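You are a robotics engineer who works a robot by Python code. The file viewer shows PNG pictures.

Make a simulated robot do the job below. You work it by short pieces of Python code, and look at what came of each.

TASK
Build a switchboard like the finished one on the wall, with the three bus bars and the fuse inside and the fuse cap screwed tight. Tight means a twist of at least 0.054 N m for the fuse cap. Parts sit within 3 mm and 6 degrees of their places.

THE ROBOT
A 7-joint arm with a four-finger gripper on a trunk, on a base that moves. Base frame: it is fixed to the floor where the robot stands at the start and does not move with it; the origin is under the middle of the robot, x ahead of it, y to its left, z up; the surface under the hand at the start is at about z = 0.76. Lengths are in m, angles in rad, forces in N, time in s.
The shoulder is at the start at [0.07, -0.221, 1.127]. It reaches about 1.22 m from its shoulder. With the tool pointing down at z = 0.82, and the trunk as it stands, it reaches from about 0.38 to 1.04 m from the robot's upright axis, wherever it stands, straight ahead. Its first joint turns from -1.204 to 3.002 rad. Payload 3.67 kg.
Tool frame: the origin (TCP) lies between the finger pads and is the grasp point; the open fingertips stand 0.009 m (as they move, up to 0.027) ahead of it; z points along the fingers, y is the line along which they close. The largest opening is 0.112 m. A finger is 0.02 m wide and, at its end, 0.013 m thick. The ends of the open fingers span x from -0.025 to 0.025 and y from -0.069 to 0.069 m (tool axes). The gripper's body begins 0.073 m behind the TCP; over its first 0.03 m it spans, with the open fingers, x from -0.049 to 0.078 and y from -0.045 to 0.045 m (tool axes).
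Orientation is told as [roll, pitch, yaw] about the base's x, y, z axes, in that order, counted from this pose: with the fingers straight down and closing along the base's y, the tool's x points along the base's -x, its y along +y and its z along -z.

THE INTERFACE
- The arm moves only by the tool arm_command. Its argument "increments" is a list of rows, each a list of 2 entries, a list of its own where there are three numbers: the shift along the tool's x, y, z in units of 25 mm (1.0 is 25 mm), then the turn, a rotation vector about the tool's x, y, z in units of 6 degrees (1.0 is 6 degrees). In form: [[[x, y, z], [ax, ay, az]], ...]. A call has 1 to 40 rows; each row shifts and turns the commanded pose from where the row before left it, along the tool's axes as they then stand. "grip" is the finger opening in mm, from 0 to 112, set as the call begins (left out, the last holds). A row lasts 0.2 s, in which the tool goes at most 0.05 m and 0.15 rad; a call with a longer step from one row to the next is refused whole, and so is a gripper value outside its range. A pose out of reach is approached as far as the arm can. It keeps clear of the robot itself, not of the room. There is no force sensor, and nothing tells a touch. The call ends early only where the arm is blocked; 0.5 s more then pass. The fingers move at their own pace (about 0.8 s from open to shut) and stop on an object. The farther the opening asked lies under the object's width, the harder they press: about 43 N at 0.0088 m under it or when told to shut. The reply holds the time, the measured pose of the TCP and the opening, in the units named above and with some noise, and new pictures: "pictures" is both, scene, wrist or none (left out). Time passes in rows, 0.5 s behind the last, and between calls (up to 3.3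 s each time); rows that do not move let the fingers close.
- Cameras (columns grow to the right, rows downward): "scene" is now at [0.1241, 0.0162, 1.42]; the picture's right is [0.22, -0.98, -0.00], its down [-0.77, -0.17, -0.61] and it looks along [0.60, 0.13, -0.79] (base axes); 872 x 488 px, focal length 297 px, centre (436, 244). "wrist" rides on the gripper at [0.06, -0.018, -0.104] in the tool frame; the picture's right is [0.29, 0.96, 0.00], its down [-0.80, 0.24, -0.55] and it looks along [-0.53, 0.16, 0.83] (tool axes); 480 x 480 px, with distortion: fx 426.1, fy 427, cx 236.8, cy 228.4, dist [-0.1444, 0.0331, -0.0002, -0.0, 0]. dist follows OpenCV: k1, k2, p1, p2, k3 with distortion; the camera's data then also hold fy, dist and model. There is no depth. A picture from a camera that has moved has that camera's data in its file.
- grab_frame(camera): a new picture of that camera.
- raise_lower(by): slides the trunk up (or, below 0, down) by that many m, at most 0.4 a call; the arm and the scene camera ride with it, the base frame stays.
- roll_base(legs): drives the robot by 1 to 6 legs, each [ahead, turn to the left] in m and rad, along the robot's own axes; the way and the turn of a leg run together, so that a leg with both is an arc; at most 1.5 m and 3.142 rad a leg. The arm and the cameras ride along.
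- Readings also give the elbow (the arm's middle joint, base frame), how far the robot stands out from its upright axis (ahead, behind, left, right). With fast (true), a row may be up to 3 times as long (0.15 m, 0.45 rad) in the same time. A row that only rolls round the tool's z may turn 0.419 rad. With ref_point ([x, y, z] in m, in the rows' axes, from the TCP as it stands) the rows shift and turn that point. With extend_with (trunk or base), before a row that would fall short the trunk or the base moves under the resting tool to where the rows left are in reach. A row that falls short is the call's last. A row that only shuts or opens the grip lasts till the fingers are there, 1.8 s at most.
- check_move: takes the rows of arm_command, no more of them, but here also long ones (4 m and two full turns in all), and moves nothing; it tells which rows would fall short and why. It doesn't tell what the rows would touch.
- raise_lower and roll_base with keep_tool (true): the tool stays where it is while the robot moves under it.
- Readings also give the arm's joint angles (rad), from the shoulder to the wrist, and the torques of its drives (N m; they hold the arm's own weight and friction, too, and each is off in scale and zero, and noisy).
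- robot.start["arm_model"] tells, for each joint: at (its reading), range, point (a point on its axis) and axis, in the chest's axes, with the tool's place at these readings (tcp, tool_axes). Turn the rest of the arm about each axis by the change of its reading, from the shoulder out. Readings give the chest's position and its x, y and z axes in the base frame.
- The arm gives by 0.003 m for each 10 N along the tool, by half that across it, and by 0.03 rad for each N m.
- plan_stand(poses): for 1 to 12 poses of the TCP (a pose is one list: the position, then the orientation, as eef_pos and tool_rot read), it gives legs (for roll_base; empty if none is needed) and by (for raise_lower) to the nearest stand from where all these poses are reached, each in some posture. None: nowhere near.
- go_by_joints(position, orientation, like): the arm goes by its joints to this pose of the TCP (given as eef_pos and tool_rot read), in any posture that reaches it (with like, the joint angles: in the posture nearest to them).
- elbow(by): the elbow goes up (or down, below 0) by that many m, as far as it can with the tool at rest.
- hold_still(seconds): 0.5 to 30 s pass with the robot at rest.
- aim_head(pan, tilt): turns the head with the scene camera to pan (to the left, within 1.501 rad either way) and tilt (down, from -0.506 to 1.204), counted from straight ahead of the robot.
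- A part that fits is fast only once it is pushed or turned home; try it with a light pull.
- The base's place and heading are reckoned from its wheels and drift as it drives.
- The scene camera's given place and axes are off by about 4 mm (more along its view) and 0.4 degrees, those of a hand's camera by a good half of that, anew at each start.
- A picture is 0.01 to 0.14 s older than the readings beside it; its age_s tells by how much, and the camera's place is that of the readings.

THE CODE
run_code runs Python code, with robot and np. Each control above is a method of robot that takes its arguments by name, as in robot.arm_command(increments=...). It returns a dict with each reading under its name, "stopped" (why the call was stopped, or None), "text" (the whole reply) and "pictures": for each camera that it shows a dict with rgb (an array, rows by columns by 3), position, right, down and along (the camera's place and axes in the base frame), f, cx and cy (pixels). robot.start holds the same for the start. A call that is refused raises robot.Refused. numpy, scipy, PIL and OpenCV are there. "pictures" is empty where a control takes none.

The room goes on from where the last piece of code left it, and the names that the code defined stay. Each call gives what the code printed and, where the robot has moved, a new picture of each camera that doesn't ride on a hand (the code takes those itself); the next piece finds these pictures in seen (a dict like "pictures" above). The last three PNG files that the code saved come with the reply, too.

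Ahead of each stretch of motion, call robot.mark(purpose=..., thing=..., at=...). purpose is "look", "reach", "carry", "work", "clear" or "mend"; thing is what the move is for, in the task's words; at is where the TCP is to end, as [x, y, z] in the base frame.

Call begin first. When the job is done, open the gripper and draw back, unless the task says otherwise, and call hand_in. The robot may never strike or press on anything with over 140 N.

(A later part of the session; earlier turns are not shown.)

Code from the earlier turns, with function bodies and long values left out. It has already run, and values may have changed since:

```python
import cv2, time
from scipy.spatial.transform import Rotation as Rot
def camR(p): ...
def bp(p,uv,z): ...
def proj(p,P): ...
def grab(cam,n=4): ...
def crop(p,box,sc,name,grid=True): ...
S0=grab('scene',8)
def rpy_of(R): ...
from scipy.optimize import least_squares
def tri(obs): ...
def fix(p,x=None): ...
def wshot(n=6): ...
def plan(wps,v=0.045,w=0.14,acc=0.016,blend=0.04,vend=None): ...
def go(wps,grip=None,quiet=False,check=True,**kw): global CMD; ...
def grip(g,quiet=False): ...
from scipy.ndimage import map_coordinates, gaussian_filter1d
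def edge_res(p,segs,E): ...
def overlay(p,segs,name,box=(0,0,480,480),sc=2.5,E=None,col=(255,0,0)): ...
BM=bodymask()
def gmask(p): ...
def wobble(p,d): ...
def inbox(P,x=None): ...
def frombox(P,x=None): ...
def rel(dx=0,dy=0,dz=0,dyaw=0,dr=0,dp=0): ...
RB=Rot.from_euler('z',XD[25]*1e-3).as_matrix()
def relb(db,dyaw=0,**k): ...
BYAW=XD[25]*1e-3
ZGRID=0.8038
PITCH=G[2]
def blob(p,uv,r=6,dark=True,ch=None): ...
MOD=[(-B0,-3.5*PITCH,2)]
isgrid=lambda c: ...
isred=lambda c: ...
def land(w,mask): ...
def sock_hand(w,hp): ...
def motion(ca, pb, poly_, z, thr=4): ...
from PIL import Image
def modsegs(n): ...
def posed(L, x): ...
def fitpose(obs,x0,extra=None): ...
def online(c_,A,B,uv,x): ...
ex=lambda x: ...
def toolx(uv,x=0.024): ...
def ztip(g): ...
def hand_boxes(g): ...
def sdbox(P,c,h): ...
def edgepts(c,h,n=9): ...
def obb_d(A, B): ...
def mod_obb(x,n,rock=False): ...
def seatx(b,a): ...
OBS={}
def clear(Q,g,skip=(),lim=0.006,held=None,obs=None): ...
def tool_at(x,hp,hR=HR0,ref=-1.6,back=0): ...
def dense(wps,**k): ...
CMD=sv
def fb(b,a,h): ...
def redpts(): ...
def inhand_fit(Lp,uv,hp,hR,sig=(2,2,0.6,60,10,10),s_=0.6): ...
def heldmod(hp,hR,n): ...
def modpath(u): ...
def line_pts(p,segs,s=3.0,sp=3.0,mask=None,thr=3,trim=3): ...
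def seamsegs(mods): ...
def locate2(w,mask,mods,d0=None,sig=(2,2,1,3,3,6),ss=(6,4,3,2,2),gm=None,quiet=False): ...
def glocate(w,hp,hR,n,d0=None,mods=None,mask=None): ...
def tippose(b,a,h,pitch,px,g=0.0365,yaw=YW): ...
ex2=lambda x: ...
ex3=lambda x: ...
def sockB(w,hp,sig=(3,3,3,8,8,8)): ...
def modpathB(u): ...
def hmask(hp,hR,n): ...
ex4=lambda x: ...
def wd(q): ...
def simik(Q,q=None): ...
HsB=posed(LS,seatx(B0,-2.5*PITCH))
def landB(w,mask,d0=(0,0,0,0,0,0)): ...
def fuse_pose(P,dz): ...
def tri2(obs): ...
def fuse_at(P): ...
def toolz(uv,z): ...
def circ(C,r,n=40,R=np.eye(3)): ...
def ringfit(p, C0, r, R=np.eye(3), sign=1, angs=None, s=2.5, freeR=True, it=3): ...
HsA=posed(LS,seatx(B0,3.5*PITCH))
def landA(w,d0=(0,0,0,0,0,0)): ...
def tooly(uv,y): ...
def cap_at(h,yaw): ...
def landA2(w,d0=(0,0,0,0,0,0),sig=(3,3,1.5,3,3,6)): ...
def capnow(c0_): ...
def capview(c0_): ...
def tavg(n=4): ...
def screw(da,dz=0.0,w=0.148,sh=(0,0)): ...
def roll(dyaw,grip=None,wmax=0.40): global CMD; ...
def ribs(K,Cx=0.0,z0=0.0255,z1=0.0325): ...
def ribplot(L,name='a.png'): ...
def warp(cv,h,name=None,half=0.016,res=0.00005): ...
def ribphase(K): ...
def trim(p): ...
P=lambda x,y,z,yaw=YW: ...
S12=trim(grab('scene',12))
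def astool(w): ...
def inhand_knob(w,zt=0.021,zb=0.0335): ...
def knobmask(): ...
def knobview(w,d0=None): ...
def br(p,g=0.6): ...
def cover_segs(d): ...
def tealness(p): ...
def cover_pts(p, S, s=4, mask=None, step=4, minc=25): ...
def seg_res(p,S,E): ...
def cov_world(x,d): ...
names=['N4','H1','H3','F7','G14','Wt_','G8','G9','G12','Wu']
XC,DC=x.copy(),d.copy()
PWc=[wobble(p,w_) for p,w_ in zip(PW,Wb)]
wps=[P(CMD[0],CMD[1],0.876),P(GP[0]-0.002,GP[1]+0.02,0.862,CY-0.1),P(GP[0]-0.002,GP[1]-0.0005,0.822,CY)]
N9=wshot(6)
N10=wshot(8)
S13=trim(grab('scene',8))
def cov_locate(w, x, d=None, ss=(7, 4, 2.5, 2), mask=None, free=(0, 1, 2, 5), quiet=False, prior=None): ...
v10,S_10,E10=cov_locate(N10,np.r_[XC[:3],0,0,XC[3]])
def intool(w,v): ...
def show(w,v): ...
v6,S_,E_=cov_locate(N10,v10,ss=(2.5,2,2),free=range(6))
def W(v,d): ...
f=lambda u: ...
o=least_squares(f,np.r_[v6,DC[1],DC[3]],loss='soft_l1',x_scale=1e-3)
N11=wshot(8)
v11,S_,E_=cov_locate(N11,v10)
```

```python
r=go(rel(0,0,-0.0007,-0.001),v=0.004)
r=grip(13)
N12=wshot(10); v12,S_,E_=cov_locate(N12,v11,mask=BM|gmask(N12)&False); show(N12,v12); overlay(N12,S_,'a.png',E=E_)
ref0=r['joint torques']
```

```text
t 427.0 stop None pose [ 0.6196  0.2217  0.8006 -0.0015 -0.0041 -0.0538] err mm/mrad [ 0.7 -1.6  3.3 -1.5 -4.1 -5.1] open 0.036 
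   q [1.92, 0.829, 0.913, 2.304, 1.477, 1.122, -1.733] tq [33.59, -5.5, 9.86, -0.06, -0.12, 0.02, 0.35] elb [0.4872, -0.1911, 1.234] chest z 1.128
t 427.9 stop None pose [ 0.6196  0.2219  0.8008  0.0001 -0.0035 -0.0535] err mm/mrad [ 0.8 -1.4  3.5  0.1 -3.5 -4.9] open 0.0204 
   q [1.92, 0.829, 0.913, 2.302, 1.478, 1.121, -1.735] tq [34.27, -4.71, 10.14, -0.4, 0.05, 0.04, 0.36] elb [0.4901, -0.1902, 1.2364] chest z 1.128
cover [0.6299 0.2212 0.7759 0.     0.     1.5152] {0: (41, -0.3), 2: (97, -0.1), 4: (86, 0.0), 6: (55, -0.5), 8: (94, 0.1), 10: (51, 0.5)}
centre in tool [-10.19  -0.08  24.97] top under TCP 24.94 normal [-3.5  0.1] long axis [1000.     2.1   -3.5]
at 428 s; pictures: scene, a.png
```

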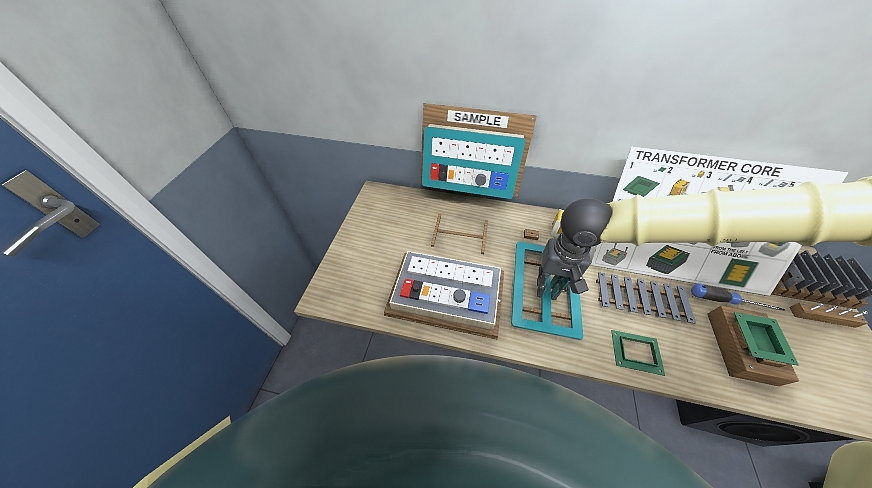

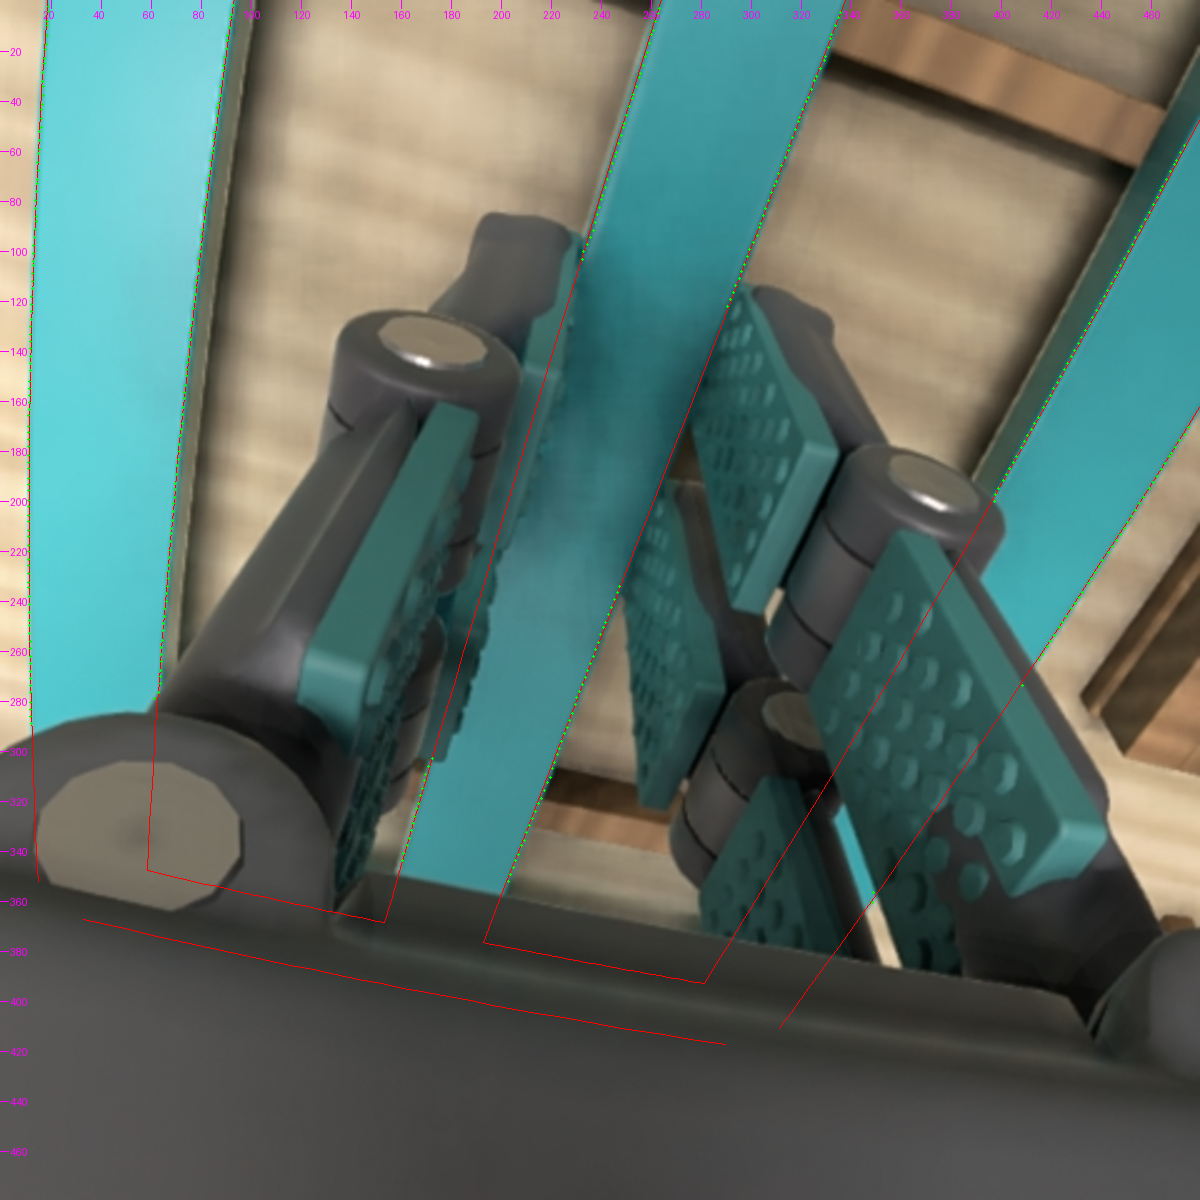

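```python
def strip(p,v,a0,a1,b0,b1,h=-0.008,res=0.00005):
    R=Rot.from_euler('xyz',v[3:]).as_matrix(); A_=np.arange(a0,a1,res); Bs=np.linspace(b0,b1,25); img=p['rgb'].astype(float)
    Pn=np.array([[b,a,h] for b in Bs for a in A_])@R.T+v[:3]; uv=proj(p,Pn)
    pr=np.stack([map_coordinates(img[...,c],[uv[:,1],uv[:,0]],order=1,cval=np.nan) for c in range(3)],1).reshape(len(Bs),len(A_),3)
    return A_,np.nanmean(pr,0),pr
from scipy.signal import find_peaks
def peaks(A_,pr,sig=3,thr=0.6):
    g=np.linalg.norm(gaussian_filter1d(np.nan_to_num(pr),sig,axis=0,order=1),axis=1); i,_=find_peaks(g,height=thr,prominence=thr/2); return [(round(A_[k]*1e3,2),round(g[k],1)) for k in i]
import warnings; warnings.filterwarnings('ignore')
vX=np.r_[XC[:3],0,0,XC[3]]; ims=[]
def one(nm,p,v,a0,a1,b0,b1,h=-0.008):
    A_,pr,full=strip(p,v,a0,a1,b0,b1,h); print(nm,[(float(a),float(g)) for a,g in peaks(A_,pr)]); ims.append(np.nan_to_num(full).astype(np.uint8)); return
for k in('N4','Wt_','Wu'):
    p=PWc[names.index(k)]; one(k+' near stick',p,vX,0.058,0.086,0.020,0.040); one(k+' near end',p,vX,0.088,0.116,0.025,0.045,0)
for k in('H1','H3'):
    p=PWc[names.index(k)]; one(k+' far stick',p,vX,-0.086,-0.058,-0.04,-0.02); one(k+' far end',p,vX,-0.116,-0.088,-0.045,-0.025,0)
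for k,p,v in(('N10',N10,v10),('N12',N12,v12)):
    one(k+' near',p,v,0.058,0.086,0.022,0.045); one(k+' far',p,v,-0.086,-0.058,0.014,0.03)
one('N10 end',N10,v10,-0.116,-0.088,0.015,0.045,0)
Image.fromarray(np.vstack([np.pad(np.repeat(i[:,:555],2,0),((0,6),(0,0),(0,0))) for i in ims])).resize((1110,len(ims)*56)).save('a.png')
```

```text
N4 near stick [(60.65, 0.9), (66.55, 2.9), (73.9, 4.4), (75.75, 2.2)]
N4 near end [(95.85, 1.2), (101.85, 5.0), (115.75, 0.9)]
Wt_ near stick [(60.4, 1.0), (66.4, 3.0), (73.65, 5.1), (75.7, 2.4), (78.85, 0.8)]
Wt_ near end [(95.55, 1.5), (101.7, 5.4)]
Wu near stick [(60.55, 0.9), (66.35, 3.3), (73.65, 5.1), (75.85, 2.3), (79.4, 0.8)]
Wu near end [(95.75, 1.4), (101.65, 5.7)]
H1 far stick [(-82.45, 2.8), (-77.45, 2.4), (-73.6, 7.0), (-66.0, 2.6), (-65.2, 32.9)]
H1 far end [(-113.5, 1.1), (-102.1, 3.7)]
H3 far stick [(-83.0, 3.5), (-79.65, 1.1), (-78.35, 14.2)]
H3 far end [(-102.25, 5.7)]
N10 near [(62.45, 5.0), (65.85, 7.3), (73.3, 2.9), (76.35, 0.8), (80.05, 28.5)]
N10 far [(-74.1, 1.5), (-66.2, 3.9), (-58.65, 3.5)]
N12 near [(61.05, 4.8), (64.35, 7.6), (71.8, 3.3), (74.3, 0.9), (79.3, 0.8), (82.1, 31.7)]
N12 far [(-75.35, 1.3), (-67.65, 3.7), (-58.8, 3.1)]
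N10 end [(-115.7, 3.3), (-101.95, 3.7), (-93.3, 1.9), (-89.8, 0.7)]
at 428 s; pictures: a.png
```

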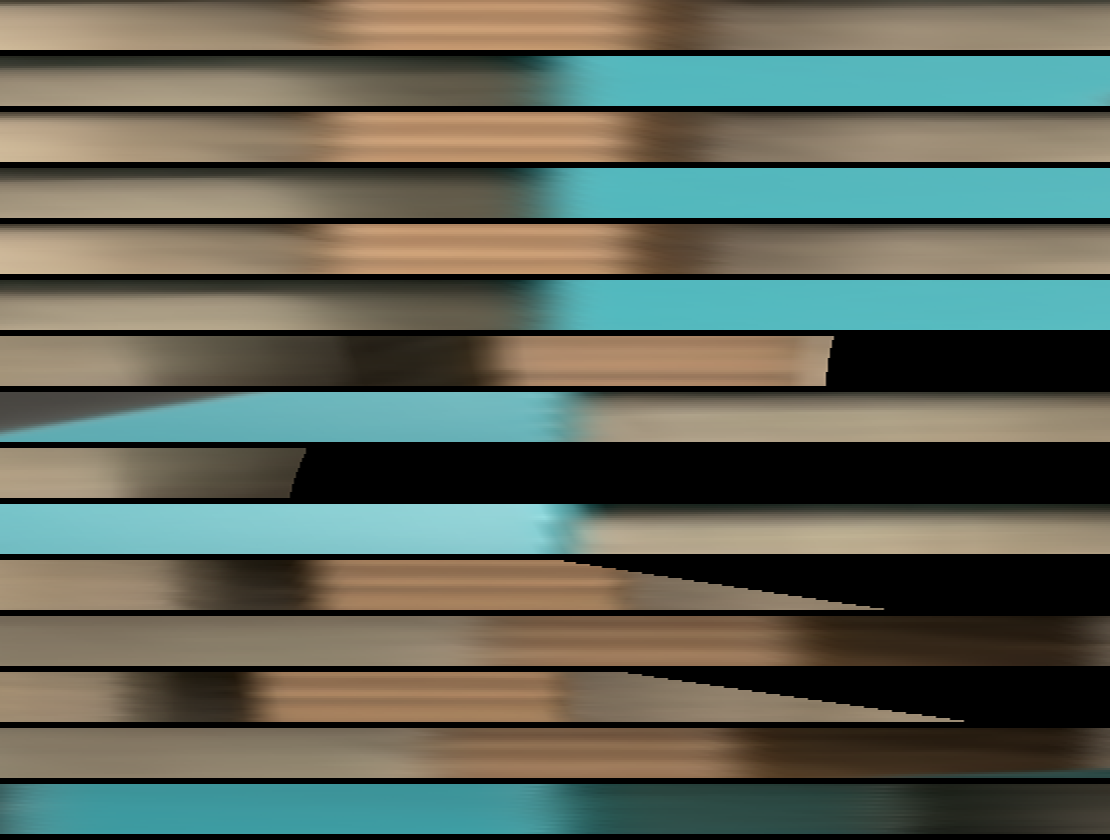

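```python
print('poster',[bp(S12,uv,0.76).round(3) for uv in[(591,264),(586,216),(760,290)]], tri([(S12,(632,147)),(trim(S0),proj(trim(S0),bp(S12,(632,147),0.93)))])[0])
pc=bp(S12,(591,264),0.76)
OBS['poster']=[(np.eye(3),np.array([pc[0]+0.11,pc[1]-0.19,0.87]),np.array([0.11,0.21,0.11]))]
HC=np.array([-0.0122,-0.0001,0.02495])
def held_cover():
    c=HC+[0,0,0.004]; B=[]
    B.append((np.eye(3),c,np.array([0.1223,0.0098,0.004])))
    for s_ in(-1,1):
        B.append((np.eye(3),c+[0,s_*0.06695,0],np.array([0.1223,0.01075,0.004]))); B.append((np.eye(3),c+[s_*0.1121,0,0],np.array([0.0102,0.0777,0.004])))
    return B
tgt=fb(0.1-1.4,12.2-0.3,15+33-3.3); print(tgt)
wps=[P(CMD[0],CMD[1],0.878,CMD[5]),P(tgt[0],tgt[1],0.878),P(*tgt)]
Q=plan(wps,blend=[0.045,0.012],v=0.035,w=0.11,acc=0.010,vend=(0.025,0.012)); print(len(Q)); print(Q.round(3))
print(clear(dense(Q),0.0204,lim=0.03,held=held_cover(),skip=('cover','table','shaft','fuse')))
J=simik(Q); print(np.c_[J[:,:9],[wd(q) for q in Q]].round(2)[[0,len(Q)//2,-1]])
```

```text
poster [array([0.722, 0.094, 0.76 ]), array([0.899, 0.082, 0.76 ]), array([ 0.706, -0.311,  0.76 ])] [1.0144 0.0068 0.93  ]
[0.5778 0.4753 0.8485]
25
[[ 0.619  0.223  0.797  0.     0.    -0.049]
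 [ 0.619  0.223  0.803  0.     0.    -0.049]
 [ 0.619  0.223  0.818  0.     0.    -0.049]
 [ 0.619  0.223  0.841  0.     0.    -0.05 ]
 [ 0.618  0.227  0.862  0.     0.    -0.072]
 [ 0.617  0.234  0.874  0.     0.    -0.119]
 [ 0.615  0.246  0.878  0.     0.    -0.194]
 [ 0.612  0.263  0.878  0.     0.    -0.297]
 [ 0.61   0.28   0.878  0.     0.    -0.405]
 [ 0.607  0.297  0.878  0.     0.    -0.513]
 [ 0.604  0.314  0.878  0.     0.    -0.621]
 [ 0.601  0.331  0.878  0.     0.    -0.729]
 [ 0.598  0.349  0.878  0.     0.    -0.837]
 [ 0.596  0.366  0.878  0.     0.    -0.945]
 [ 0.593  0.383  0.878  0.     0.    -1.054]
 [ 0.59   0.4    0.878  0.     0.    -1.162]
 [ 0.587  0.417  0.878  0.     0.    -1.27 ]
 [ 0.584  0.435  0.878  0.     0.    -1.378]
 [ 0.582  0.45   0.878  0.     0.    -1.471]
 [ 0.58   0.461  0.878  0.     0.    -1.544]
 [ 0.579  0.469  0.878  0.     0.    -1.595]
 [ 0.578  0.474  0.874  0.     0.    -1.626]
 [ 0.578  0.475  0.863  0.     0.    -1.633]
 [ 0.578  0.475  0.852  0.     0.    -1.633]
 [ 0.578  0.475  0.849  0.     0.    -1.633]]
{'poster': (np.float64(24.9), ('held', 1), 0), 'fence': (np.float64(24.0), ('held', 3), 4), 's2': (np.float64(2.5), ('held', 3), 59), 'knob': (np.float64(6.6), ('f', -1, -1), 55), 'sw0': (np.float64(2.5), ('held', 0), 59), 'sw22': (np.float64(2.5), ('held', 3), 59), 'sw45': (np.float64(2.5), ('held', 3), 59), 'lamp': (np.float64(2.5), ('held', 0), 59), 'cap': (np.float64(12.4), ('held', 0), 59), 'collar': (np.float64(17.0), ('held', 0), 58), 'red': (np.float64(2.5), ('held', 0), 59), 'usb': (np.float64(2.5), ('held', 0), 59), 'reg': (np.float64(2.5), ('held', 0), 59), '2pin': (np.float64(2.5), ('held', 0), 59), 'holder': (np.float64(2.5), ('held', 0), 59), 'sA': (np.float64(2.5), ('held', 3), 59), 'sC': (np.float64(2.5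), ('held', 3), 59), 'sB': (np.float64(2.5), ('held', 3), 59), 'box': (np.float64(11.7), ('held', 0), 59)}
[[ 1.91  0.83  0.91  2.3   1.48  1.12 -1.74  0.    0.    0.48]
 [ 2.    0.58  1.05  2.32  1.66  1.14 -0.74  0.    0.    0.47]
 [ 1.96  0.27  1.09  2.23  1.66  1.06  0.27  0.    0.    0.51]]
at 428 s; pictures: none, as the robot has not moved
```

```python
robot.mark(purpose='carry',thing='cover plate',at=[0.579,0.4755,0.845])
wps[-1][2]+=0.0015
r=go(wps,blend=[0.045,0.012],v=0.035,w=0.11,acc=0.010,vend=(0.025,0.012))
N13=wshot(10); S14=trim(grab('scene',10))
Image.fromarray(N13['rgb']).resize((1200,1200),Image.BICUBIC).save('a.png')
crop(S14,(375,225,525,345),8,'c.png')
```

```text
t 432.9 stop None pose [ 0.5784  0.4773  0.8549 -0.0014  0.0023 -1.6322] err mm/mrad [ 0.6  2.   4.9 -1.4  2.3  0.8] open 0.0204 
   q [1.965, 0.276, 1.091, 2.225, 1.676, 1.061, 0.257] tq [37.7, 2.83, 10.04, -3.19, -0.08, 0.02, 0.42] elb [0.6239, 0.0531, 1.3075] chest z 1.1279
at 433 s; pictures: scene, a.png, c.png
```

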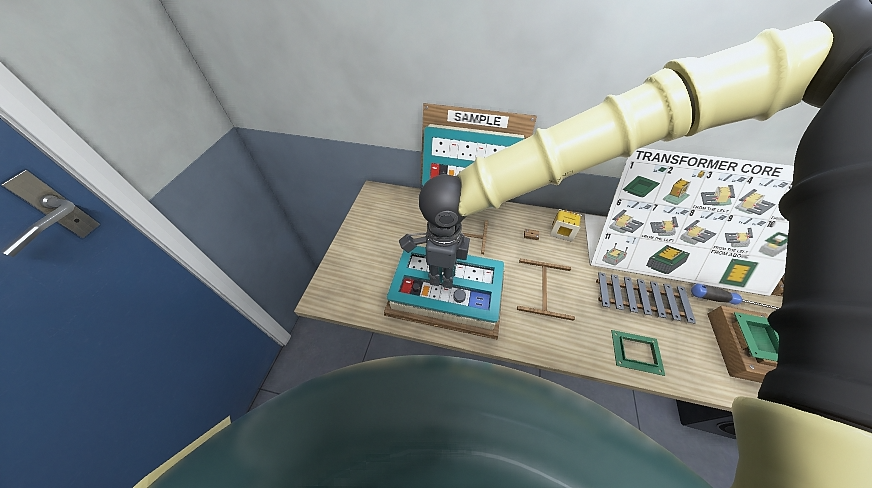

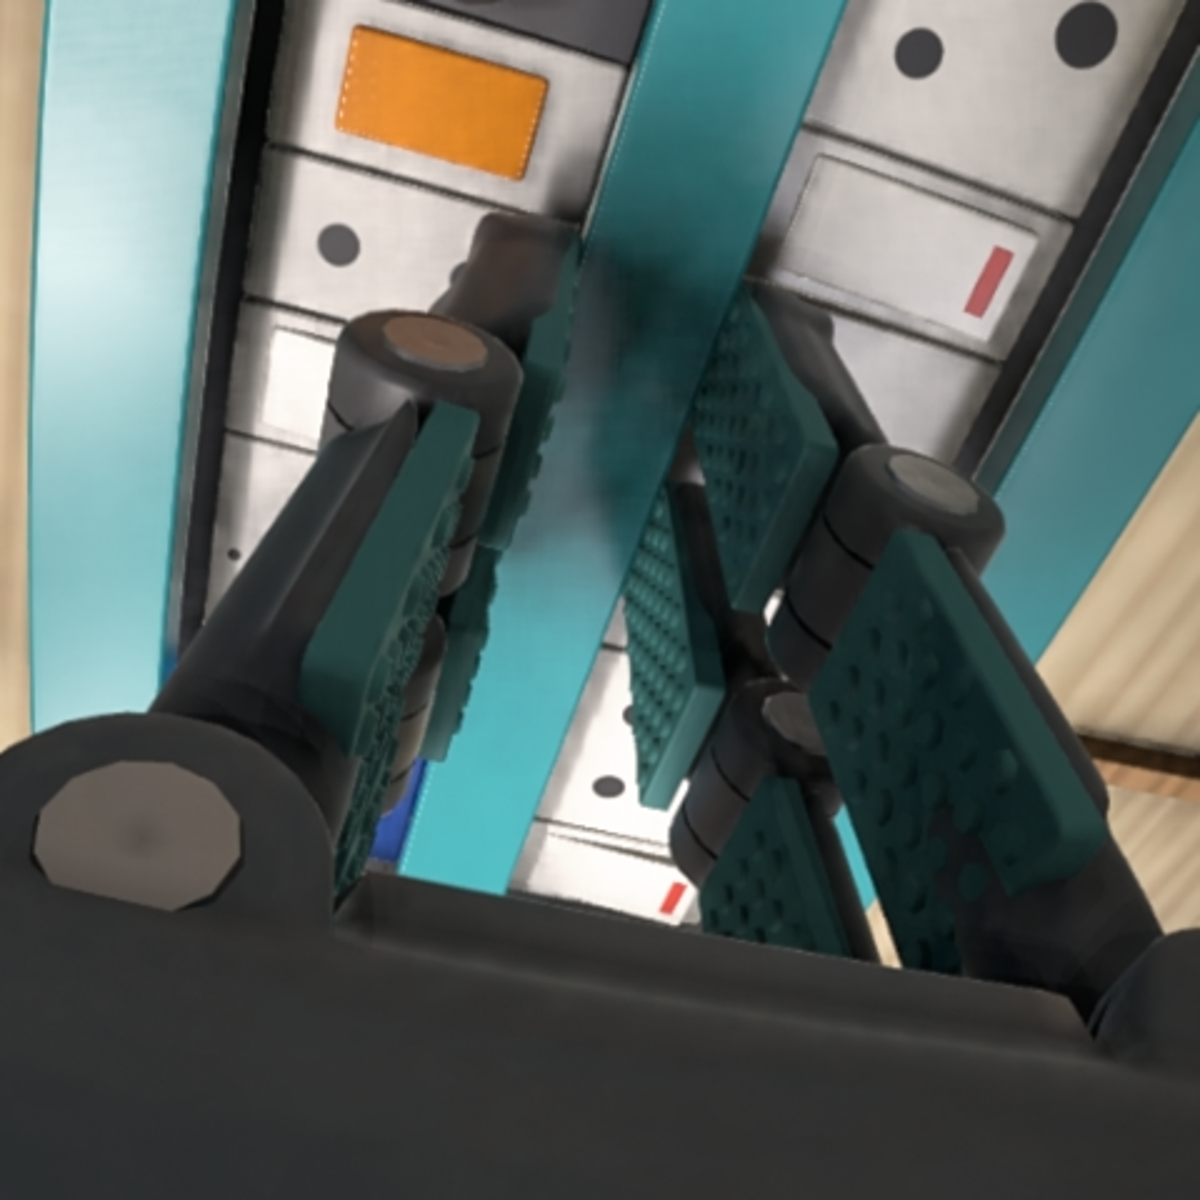

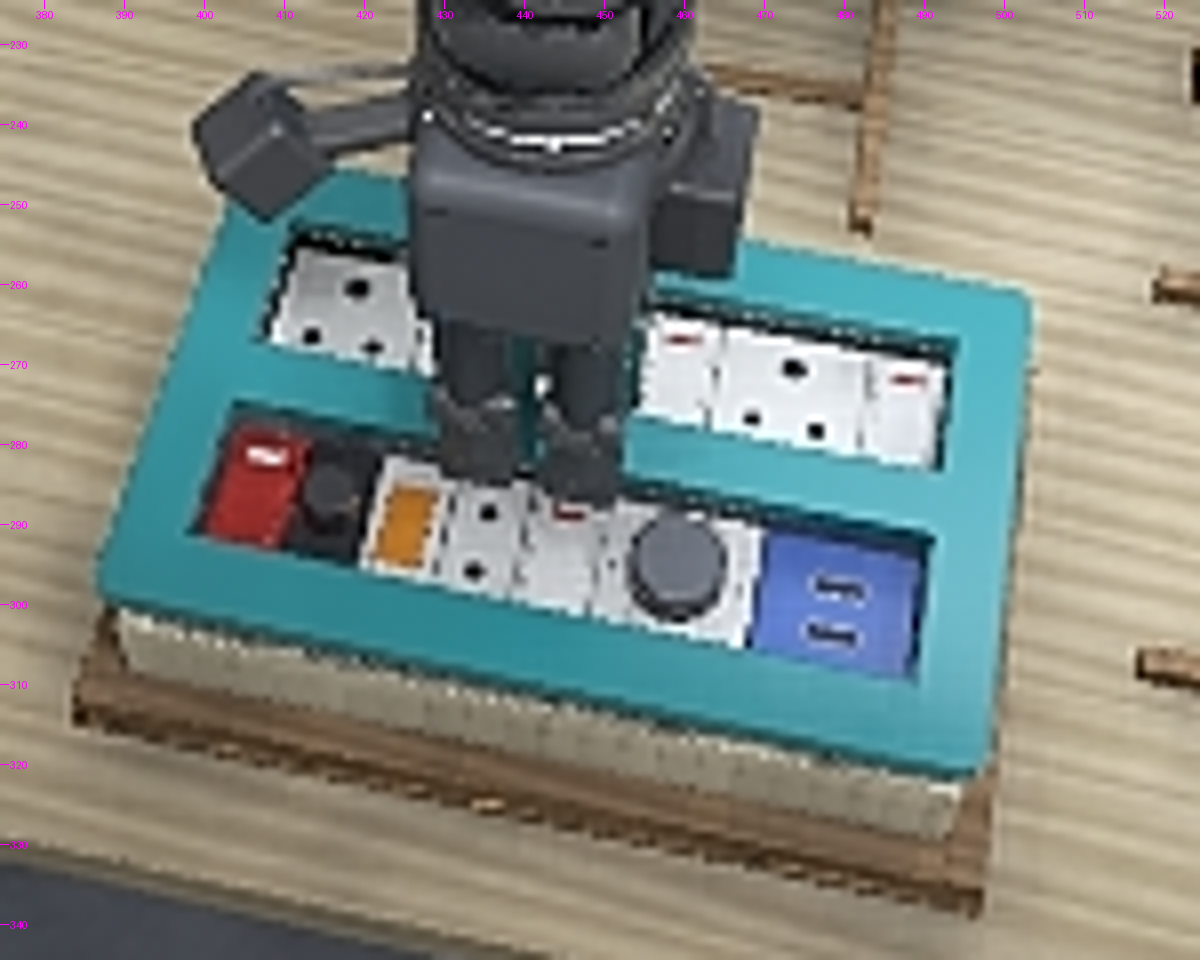

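```python
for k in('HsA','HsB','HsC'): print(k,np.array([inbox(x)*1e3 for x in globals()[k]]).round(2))
print(MOD,PITCH)
```

```text
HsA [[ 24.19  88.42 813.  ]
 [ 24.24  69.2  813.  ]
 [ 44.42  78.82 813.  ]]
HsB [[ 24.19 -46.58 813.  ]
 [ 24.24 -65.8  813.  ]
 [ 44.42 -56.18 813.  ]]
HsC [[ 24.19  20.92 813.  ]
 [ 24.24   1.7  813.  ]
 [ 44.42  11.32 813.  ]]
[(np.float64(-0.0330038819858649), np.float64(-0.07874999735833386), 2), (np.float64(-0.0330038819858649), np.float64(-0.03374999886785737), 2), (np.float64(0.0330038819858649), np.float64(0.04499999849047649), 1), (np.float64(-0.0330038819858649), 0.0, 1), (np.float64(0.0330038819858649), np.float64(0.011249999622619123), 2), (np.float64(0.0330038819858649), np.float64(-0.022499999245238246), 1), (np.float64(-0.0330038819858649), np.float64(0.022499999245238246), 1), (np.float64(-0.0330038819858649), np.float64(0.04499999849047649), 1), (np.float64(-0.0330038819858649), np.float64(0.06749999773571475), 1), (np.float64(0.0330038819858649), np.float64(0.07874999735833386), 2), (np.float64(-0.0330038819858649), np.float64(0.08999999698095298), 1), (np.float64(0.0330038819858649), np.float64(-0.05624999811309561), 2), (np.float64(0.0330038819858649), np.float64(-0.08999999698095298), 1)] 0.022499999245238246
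at 433 s; pictures: none, as the robot has not moved
```

```python
def covermask(c,v):
    m=np.zeros((480,480),np.uint8); R=Rot.from_euler('xyz',v[3:]).as_matrix()
    for b0,b1 in((-0.0777,-0.0562),(-0.0098,0.0098),(0.0562,0.0777)):
        for a0 in np.arange(-0.12,0.09,0.02):
            Pn=np.array([[b,a,h] for b in(b0,b1) for a in(a0,a0+0.02) for h in(0,-0.008)])@R.T+v[:3]; cc=(Pn-c['position'])@camR(c)
            if (np.hypot(cc[:,0],cc[:,1])/cc[:,2]).max()<1.2: cv2.fillConvexPoly(m,cv2.convexHull(proj(c,Pn).round().astype(np.int32)),1)
    return m>0
a_=N12['rgb'].astype(int); a2=N13['rgb'].astype(int)
# fingers of this grip: fixed in the picture
FM=np.zeros((480,480),np.uint8)
for poly in ([(190,82),(236,88),(226,170),(204,222),(198,262),(182,306),(166,306),(150,350),(0,480),(0,295),(58,282),(130,172),(134,128),(168,120)],
             [(296,108),(335,122),(358,176),(392,184),(404,215),(394,236),(446,315),(448,340),(480,375),(480,480),(280,480),(278,365),(265,335),(252,325),(246,238),(274,176)]):
    cv2.fillPoly(FM,[np.array(poly,np.int32)],1)
FM=(FM>0)|BM
def step_pts(p,segs,s=3,sp=3,mask=None,thr=4):
    img=p['rgb'].astype(float).mean(2); out=[]; ts=np.arange(-s,s+.01,.1)
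    for k,(A_,B_) in enumerate(segs):
        for u in np.linspace(0,1,160):
            X=A_+u*(B_-A_); cc=(X-p['position'])@camR(p)
            if np.hypot(cc[0],cc[1])/cc[2]>0.9: continue
            x,x2=proj(p,[X,X+(B_-A_)*1e-3]); t=(x2-x)/np.linalg.norm(x2-x); n=np.array([t[1],-t[0]])
            if x.min()<s+3 or x.max()>476-s or (mask is not None and mask[int(round(x[1])),int(round(x[0]))]): continue
            pr=np.mean([map_coordinates(img,[(x+ts[:,None]*n+o_*t)[:,1],(x+ts[:,None]*n+o_*t)[:,0]],order=1) for o_ in(-1.5,-.5,.5,1.5)],0)
            g=gaussian_filter1d(pr,4,order=1,mode='nearest')*10; i=int(np.argmax(g))
            if g[i]<thr or i in(0,len(g)-1): continue
            out.append((k,u,*(x+ts[i]*n),*n))
    return np.array(out).reshape(-1,6)
def rowedges(hw): return np.array([[fb(33+hw,-100,9),fb(33+hw,100,9)],[fb(-33-hw,55,9),fb(-33-hw,-55,9)]])
SS=np.array([s for s in seamsegs(MOD)[8:]])
LM=[HsA[1],HsA[2],HsB[1],fb(-51.3,-33.75,9.2)]; LR=[14,17,9,5]
def cover_on_board(w,d0=(0,0,0,0,0,0),name=None,hc=None):
    hc=HC if hc is None else hc; p=fix(w)
    v0=np.r_[p['t']+p['R']@hc,0,0,rpy_of(p['R'])[2]+np.pi/2]
    v,Sx,Ec=cov_locate(p,v0,ss=(4,2.5,2),mask=FM,free=range(6),quiet=True,prior=np.array([3,3,3,20,20,20])*1e-3)
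    pt,Rr=intool(p,v); pt=pt+Rr[:,1]*(hc[0]-pt[0])
    print('in hand',(pt*1e3).round(2),'normal',(Rr[:2,2]*1e3).round(1),'axis',(Rr[1,1]*1e3).round(1))
    cm=cv2.dilate(covermask(p,v).astype(np.uint8),np.ones((5,5)))>0; d=np.array(d0,float); hw=22.3; sig=np.array([2,2,1.5,3,3,6])
    for s_ in(6,3,2,2):
        c=wobble(p,d); E2=line_pts(c,SS,s_,mask=FM|cm); E1=step_pts(c,rowedges(hw),s=min(s_,3),mask=FM)
        uv=[(X,blob(c,proj(c,X),r_)) for X,r_ in zip(LM,LR) if proj(c,X).min()>r_+2 and not FM[int(proj(c,X)[1]),int(proj(c,X)[0])]]
        def f(u):
            c=wobble(p,u[:6]); return np.r_[edge_res(c,SS,E2)/1.0,(edge_res(c,rowedges(u[6]),E1)/1.5 if s_<6 else []),np.ravel([(proj(c,X)-x)/0.3 for X,x in uv]),u[:6]/sig,(u[6]-22.3)/0.3]
        o=least_squares(f,np.r_[d,hw],loss='soft_l1'); d,hw=o.x[:6],o.x[6]
    c=wobble(p,d); c['d']=d; r2=edge_res(c,SS,E2); r1=edge_res(c,rowedges(hw),E1)
    print('wobble',d.round(1),'hw',round(hw,2),'seams',{int(k):round(float(np.median(r2[E2[:,0]==k])),1) for k in np.unique(E2[:,0])},'edges',{int(k):(int((E1[:,0]==k).sum()),round(float(np.median(r1[E1[:,0]==k])),1)) for k in np.unique(E1[:,0])},'pts',[(proj(c,X)-x).round(1).tolist() for X,x in uv])
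    Cw=c['t']+c['R']@pt; Rb=RB.T@c['R']@Rr; e=inbox(Cw)*1e3; e[2]-=ZGRID*1e3
    print('cover centre b,a,top h',e.round(2),'yaw mrad',round(-Rb[0,1]*1e3,1),'rise per a, per b (mrad)',(Rb[2,1]*1e3).round(1),(Rb[2,0]*1e3).round(1),'tcp h',round((c['t'][2]-ZGRID)*1e3,1))
    c['cov']=(e,-Rb[0,1],Rb)
    if name: overlay(c,np.r_[SS,rowedges(hw),cover_segs(DC)@(c['R']@Rr).T+Cw],name,E=np.r_[E1,E2])
    return c
cN13=cover_on_board(N13,name='a.png')
show(N12,cov_locate(N12,v12,mask=FM,free=range(6),quiet=True)[0])
```

```text
in hand [-12.2   -0.36  25.2 ] normal [ -5.2 -13.7] axis -0.0
wobble [ 1.4 -0.4 -1.4 -5.1  5.2 -1.9] hw 21.89 seams {1: -0.0, 2: 0.3, 3: -0.0, 4: 0.0, 6: -0.0, 7: -0.5, 9: 0.0, 10: 0.0} edges {0: (54, 0.0), 1: (143, 0.1)} pts [[0.0, 0.4], [0.3, -0.2], [-0.2, 0.0]]
cover centre b,a,top h [-1.07  0.16 24.57] yaw mrad -1.1 rise per a, per b (mrad) 2.1 7.4 tcp h 49.7
centre in tool [-9.56 -0.03 24.88] top under TCP 24.89 normal [1.1 1.1] long axis [1000.     1.7    1.1]
at 433 s; pictures: a.png
```

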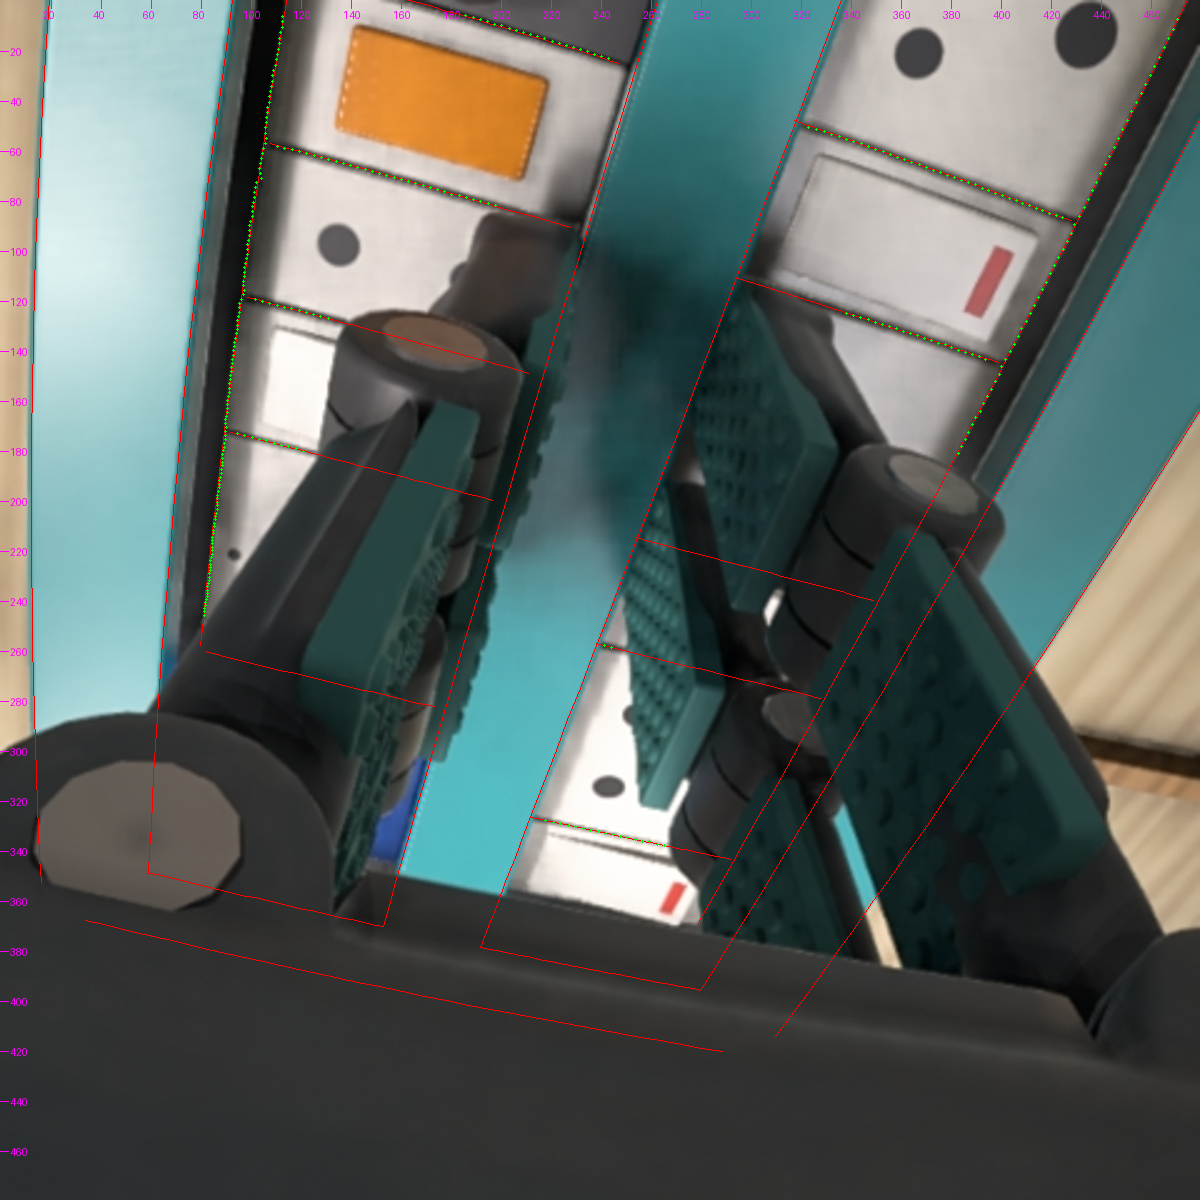

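```python
pt12,Rr12=intool(N12,cov_locate(N12,v12,mask=FM,free=range(6),quiet=True)[0]); pt12=pt12+Rr12[:,1]*(-0.0122-pt12[0])
ST=cover_segs(DC)@Rr12.T+pt12
def edgecmp(w):
    t=astool(w); img=w['rgb'].astype(float); ch=(img[...,1]+img[...,2])/2-img[...,0]; out={}
    for k in(0,4,6,8,10,2):
        A_,B_=ST[k]; res=[]
        for lo,hi in((0.02,0.09),(-0.03,0.02),(-0.11,-0.03)):
            e=[]
            for u in np.linspace(0,1,150):
                X=A_+u*(B_-A_)
                if not lo<X[0]<hi: continue
                x,x2=proj(t,[X,X+(B_-A_)*1e-3]); tt=(x2-x)/np.linalg.norm(x2-x); n=np.array([tt[1],-tt[0]]); ts=np.arange(-5,5.01,.1); q=x+ts[:,None]*n
                if q.min()<1 or q.max()>478 or FM[q[:,1].astype(int),q[:,0].astype(int)].any(): continue
                g=gaussian_filter1d(map_coordinates(ch,[q[:,1],q[:,0]],order=1),6,order=1,mode='nearest'); e.append(ts[np.argmax(g)])
            res.append(round(float(np.median(e)),1) if len(e)>2 else None)
        out[k]=res
    return out
print(edgecmp(N12)); print(edgecmp(N13))
def rel_pose(c,pt=None,Rr=None):
    pt=pt12 if pt is None else pt; Rr=Rr12 if Rr is None else Rr
    Cw=c['t']+c['R']@pt; Rb=RB.T@c['R']@Rr; e=inbox(Cw)*1e3; e[2]-=ZGRID*1e3
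    print('COVER b,a,top h',e.round(2),'yaw',round(-Rb[0,1]*1e3,1),'rise a,b',(Rb[2,1]*1e3).round(1),(Rb[2,0]*1e3).round(1)); return e,Rb,Cw
e,Rb,Cw=rel_pose(cN13)
# scene camera: shift of the picture from the modules' marks, then the cover
def scene_rel(S,top,name=None):
    img=S['rgb']; pts=[HsA[0],HsA[1],HsA[2],HsB[0],HsB[1],HsB[2]]; sh=[]
    for X in pts:
        x=proj(S,X); x2=blob(S,x,3); sh.append(x2-x)
    sh=np.array(sh); print('hole shifts',sh.round(2).tolist())
    S2=dict(S); m=np.median(sh,0); S2['cx']=S['cx']+m[0]; S2['cy']=S['cy']+m[1]
    v,Sx,E=cov_locate(S2,np.r_[frombox([0,0,ZGRID+top*1e-3]),0,0,BYAW],ss=(2.5,2,1.5),mask=np.zeros(img.shape[:2],bool),free=(0,1,5))
    print('SCENE cover b,a',(inbox(v[:3])*1e3).round(2),'yaw',round((v[5]-BYAW)*1e3,1))
    if name: overlay(S2,Sx,name,box=(375,225,525,345),sc=8,E=E)
scene_rel(S14,e[2],'a.png')
for S_ in (S12,S13):
    print([ (blob(S_,proj(S_,X),3)-proj(S_,X)).round(2).tolist() for X in np.r_[HsA,HsB]])
```

```text
{0: [-0.9, -0.6, None], 4: [-1.2, None, -0.6], 6: [-0.9, -0.9, None], 8: [-1.4, -1.3, -1.2], 10: [-1.0, None, -0.7], 2: [-0.9, -0.6, -0.0]}
{0: [-0.8, -0.6, None], 4: [-1.1, None, -0.6], 6: [-1.0, -1.1, None], 8: [-1.3, -1.5, -1.5], 10: [-1.1, None, -1.2], 2: [-1.3, -0.9, -0.3]}
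COVER b,a,top h [-0.74  0.16 24.89] yaw -2.8 rise a,b -4.3 -7.4
hole shifts [[0.53, 0.24], [0.27, 0.27], [0.27, -0.18], [0.6, 0.14], [0.63, 0.74], [0.84, -0.11]]
cover [ 0.578   0.4628  0.8287  0.      0.     -0.0647] {0: (14, -0.1), 1: (15, -0.5), 2: (34, -0.2), 3: (18, -0.2), 4: (20, -0.2), 5: (5, -0.2), 6: (11, -0.2), 7: (6, 0.1), 8: (30, -0.2), 9: (6, -0.2), 10: (20, -0.1), 11: (7, 0.1)}
SCENE cover b,a [ -0.28  -0.47 828.69] yaw -2.5
[[0.26, -0.14], [0.11, -0.2], [0.14, 0.04], [0.53, 0.0], [0.48, 0.2], [0.24, 0.09]]
[[0.62, -0.23], [0.37, -0.17], [0.35, -0.21], [0.75, -0.16], [0.76, -0.08], [0.76, -0.16]]
at 433 s; pictures: a.png
```

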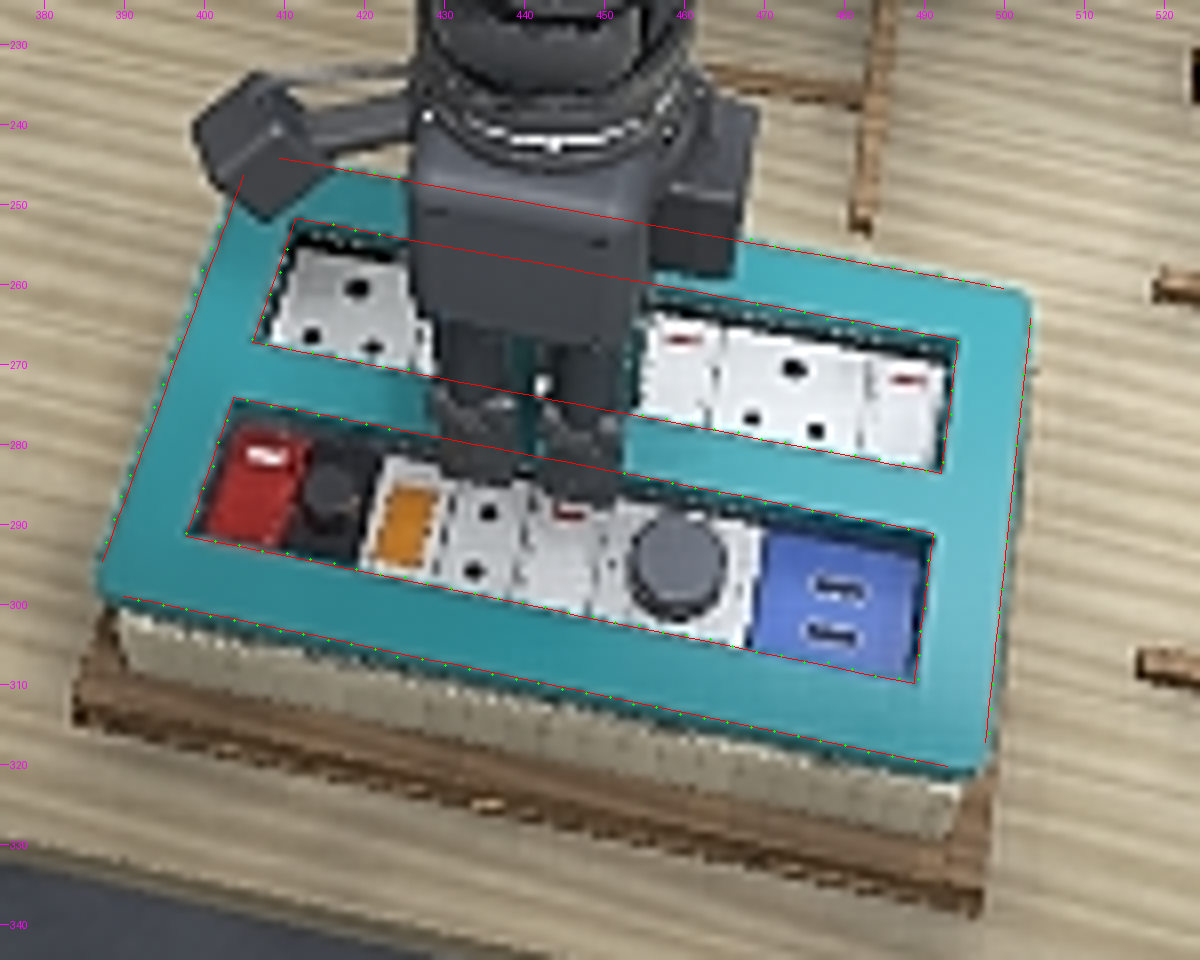

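```python
r=go(relb([0.0006,0.0001,-0.0060],0.0027),v=0.004); ref=r['joint torques']
N14=wshot(10); S15=trim(grab('scene',12))
cN14=cover_on_board(N14,d0=cN13['d'],name='b.png'); e,Rb,Cw=rel_pose(cN14); scene_rel(S15,e[2],'a.png'); print(edgecmp(N14))
```

```text
t 433.6 stop None pose [ 0.5801  0.4749  0.8492 -0.      0.0003 -1.6319] err mm/mrad [ 1.7 -0.4  5.2 -0.   0.3 -1.6] open 0.0204 
   q [1.958, 0.272, 1.082, 2.222, 1.663, 1.056, 0.258] tq [38.96, 3.06, 10.19, -2.23, -0.1, -0.01, 0.43] elb [0.629, 0.0563, 1.3021] chest z 1.1279
in hand [-12.2   -0.4   25.19] normal [ -5.  -14.9] axis -0.4
wobble [  1.    1.   -8.  -19.3  -2.  -11.2] hw 21.54 seams {1: 0.2, 4: 0.2, 6: -0.5, 9: 0.7, 10: -0.5} edges {0: (48, 0.0), 1: (11, -0.1)} pts [[-0.7, -0.3], [1.1, 0.4]]
cover centre b,a,top h [ 2.25 -4.15 12.42] yaw mrad -9.7 rise per a, per b (mrad) -13.8 18.1 tcp h 37.4
COVER b,a,top h [ 2.61 -4.14 12.73] yaw -11.8 rise a,b -19.9 2.2
hole shifts [[0.54, -0.24], [0.54, -0.16], [0.25, -0.19], [0.69, -0.15], [0.67, -0.06], [0.76, -0.13]]
cover [ 0.5812  0.4628  0.8165  0.      0.     -0.0623] {0: (14, -0.3), 1: (15, -1.0), 2: (34, -0.3), 3: (17, -0.5), 4: (19, -0.3), 5: (5, 0.6), 6: (13, 0.1), 7: (6, 0.4), 8: (30, -0.1), 9: (6, 0.4), 10: (20, -0.1), 11: (6, 0.3)}
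SCENE cover b,a [  2.88  -0.36 816.53] yaw -0.1
{0: [-0.8, -0.5, None], 4: [-1.2, None, -0.5], 6: [-1.0, -1.1, None], 8: [-1.3, -1.5, -1.5], 10: [-1.2, None, -1.5], 2: [-1.2, -0.8, -0.3]}
at 434 s; pictures: scene, b.png, a.png
```

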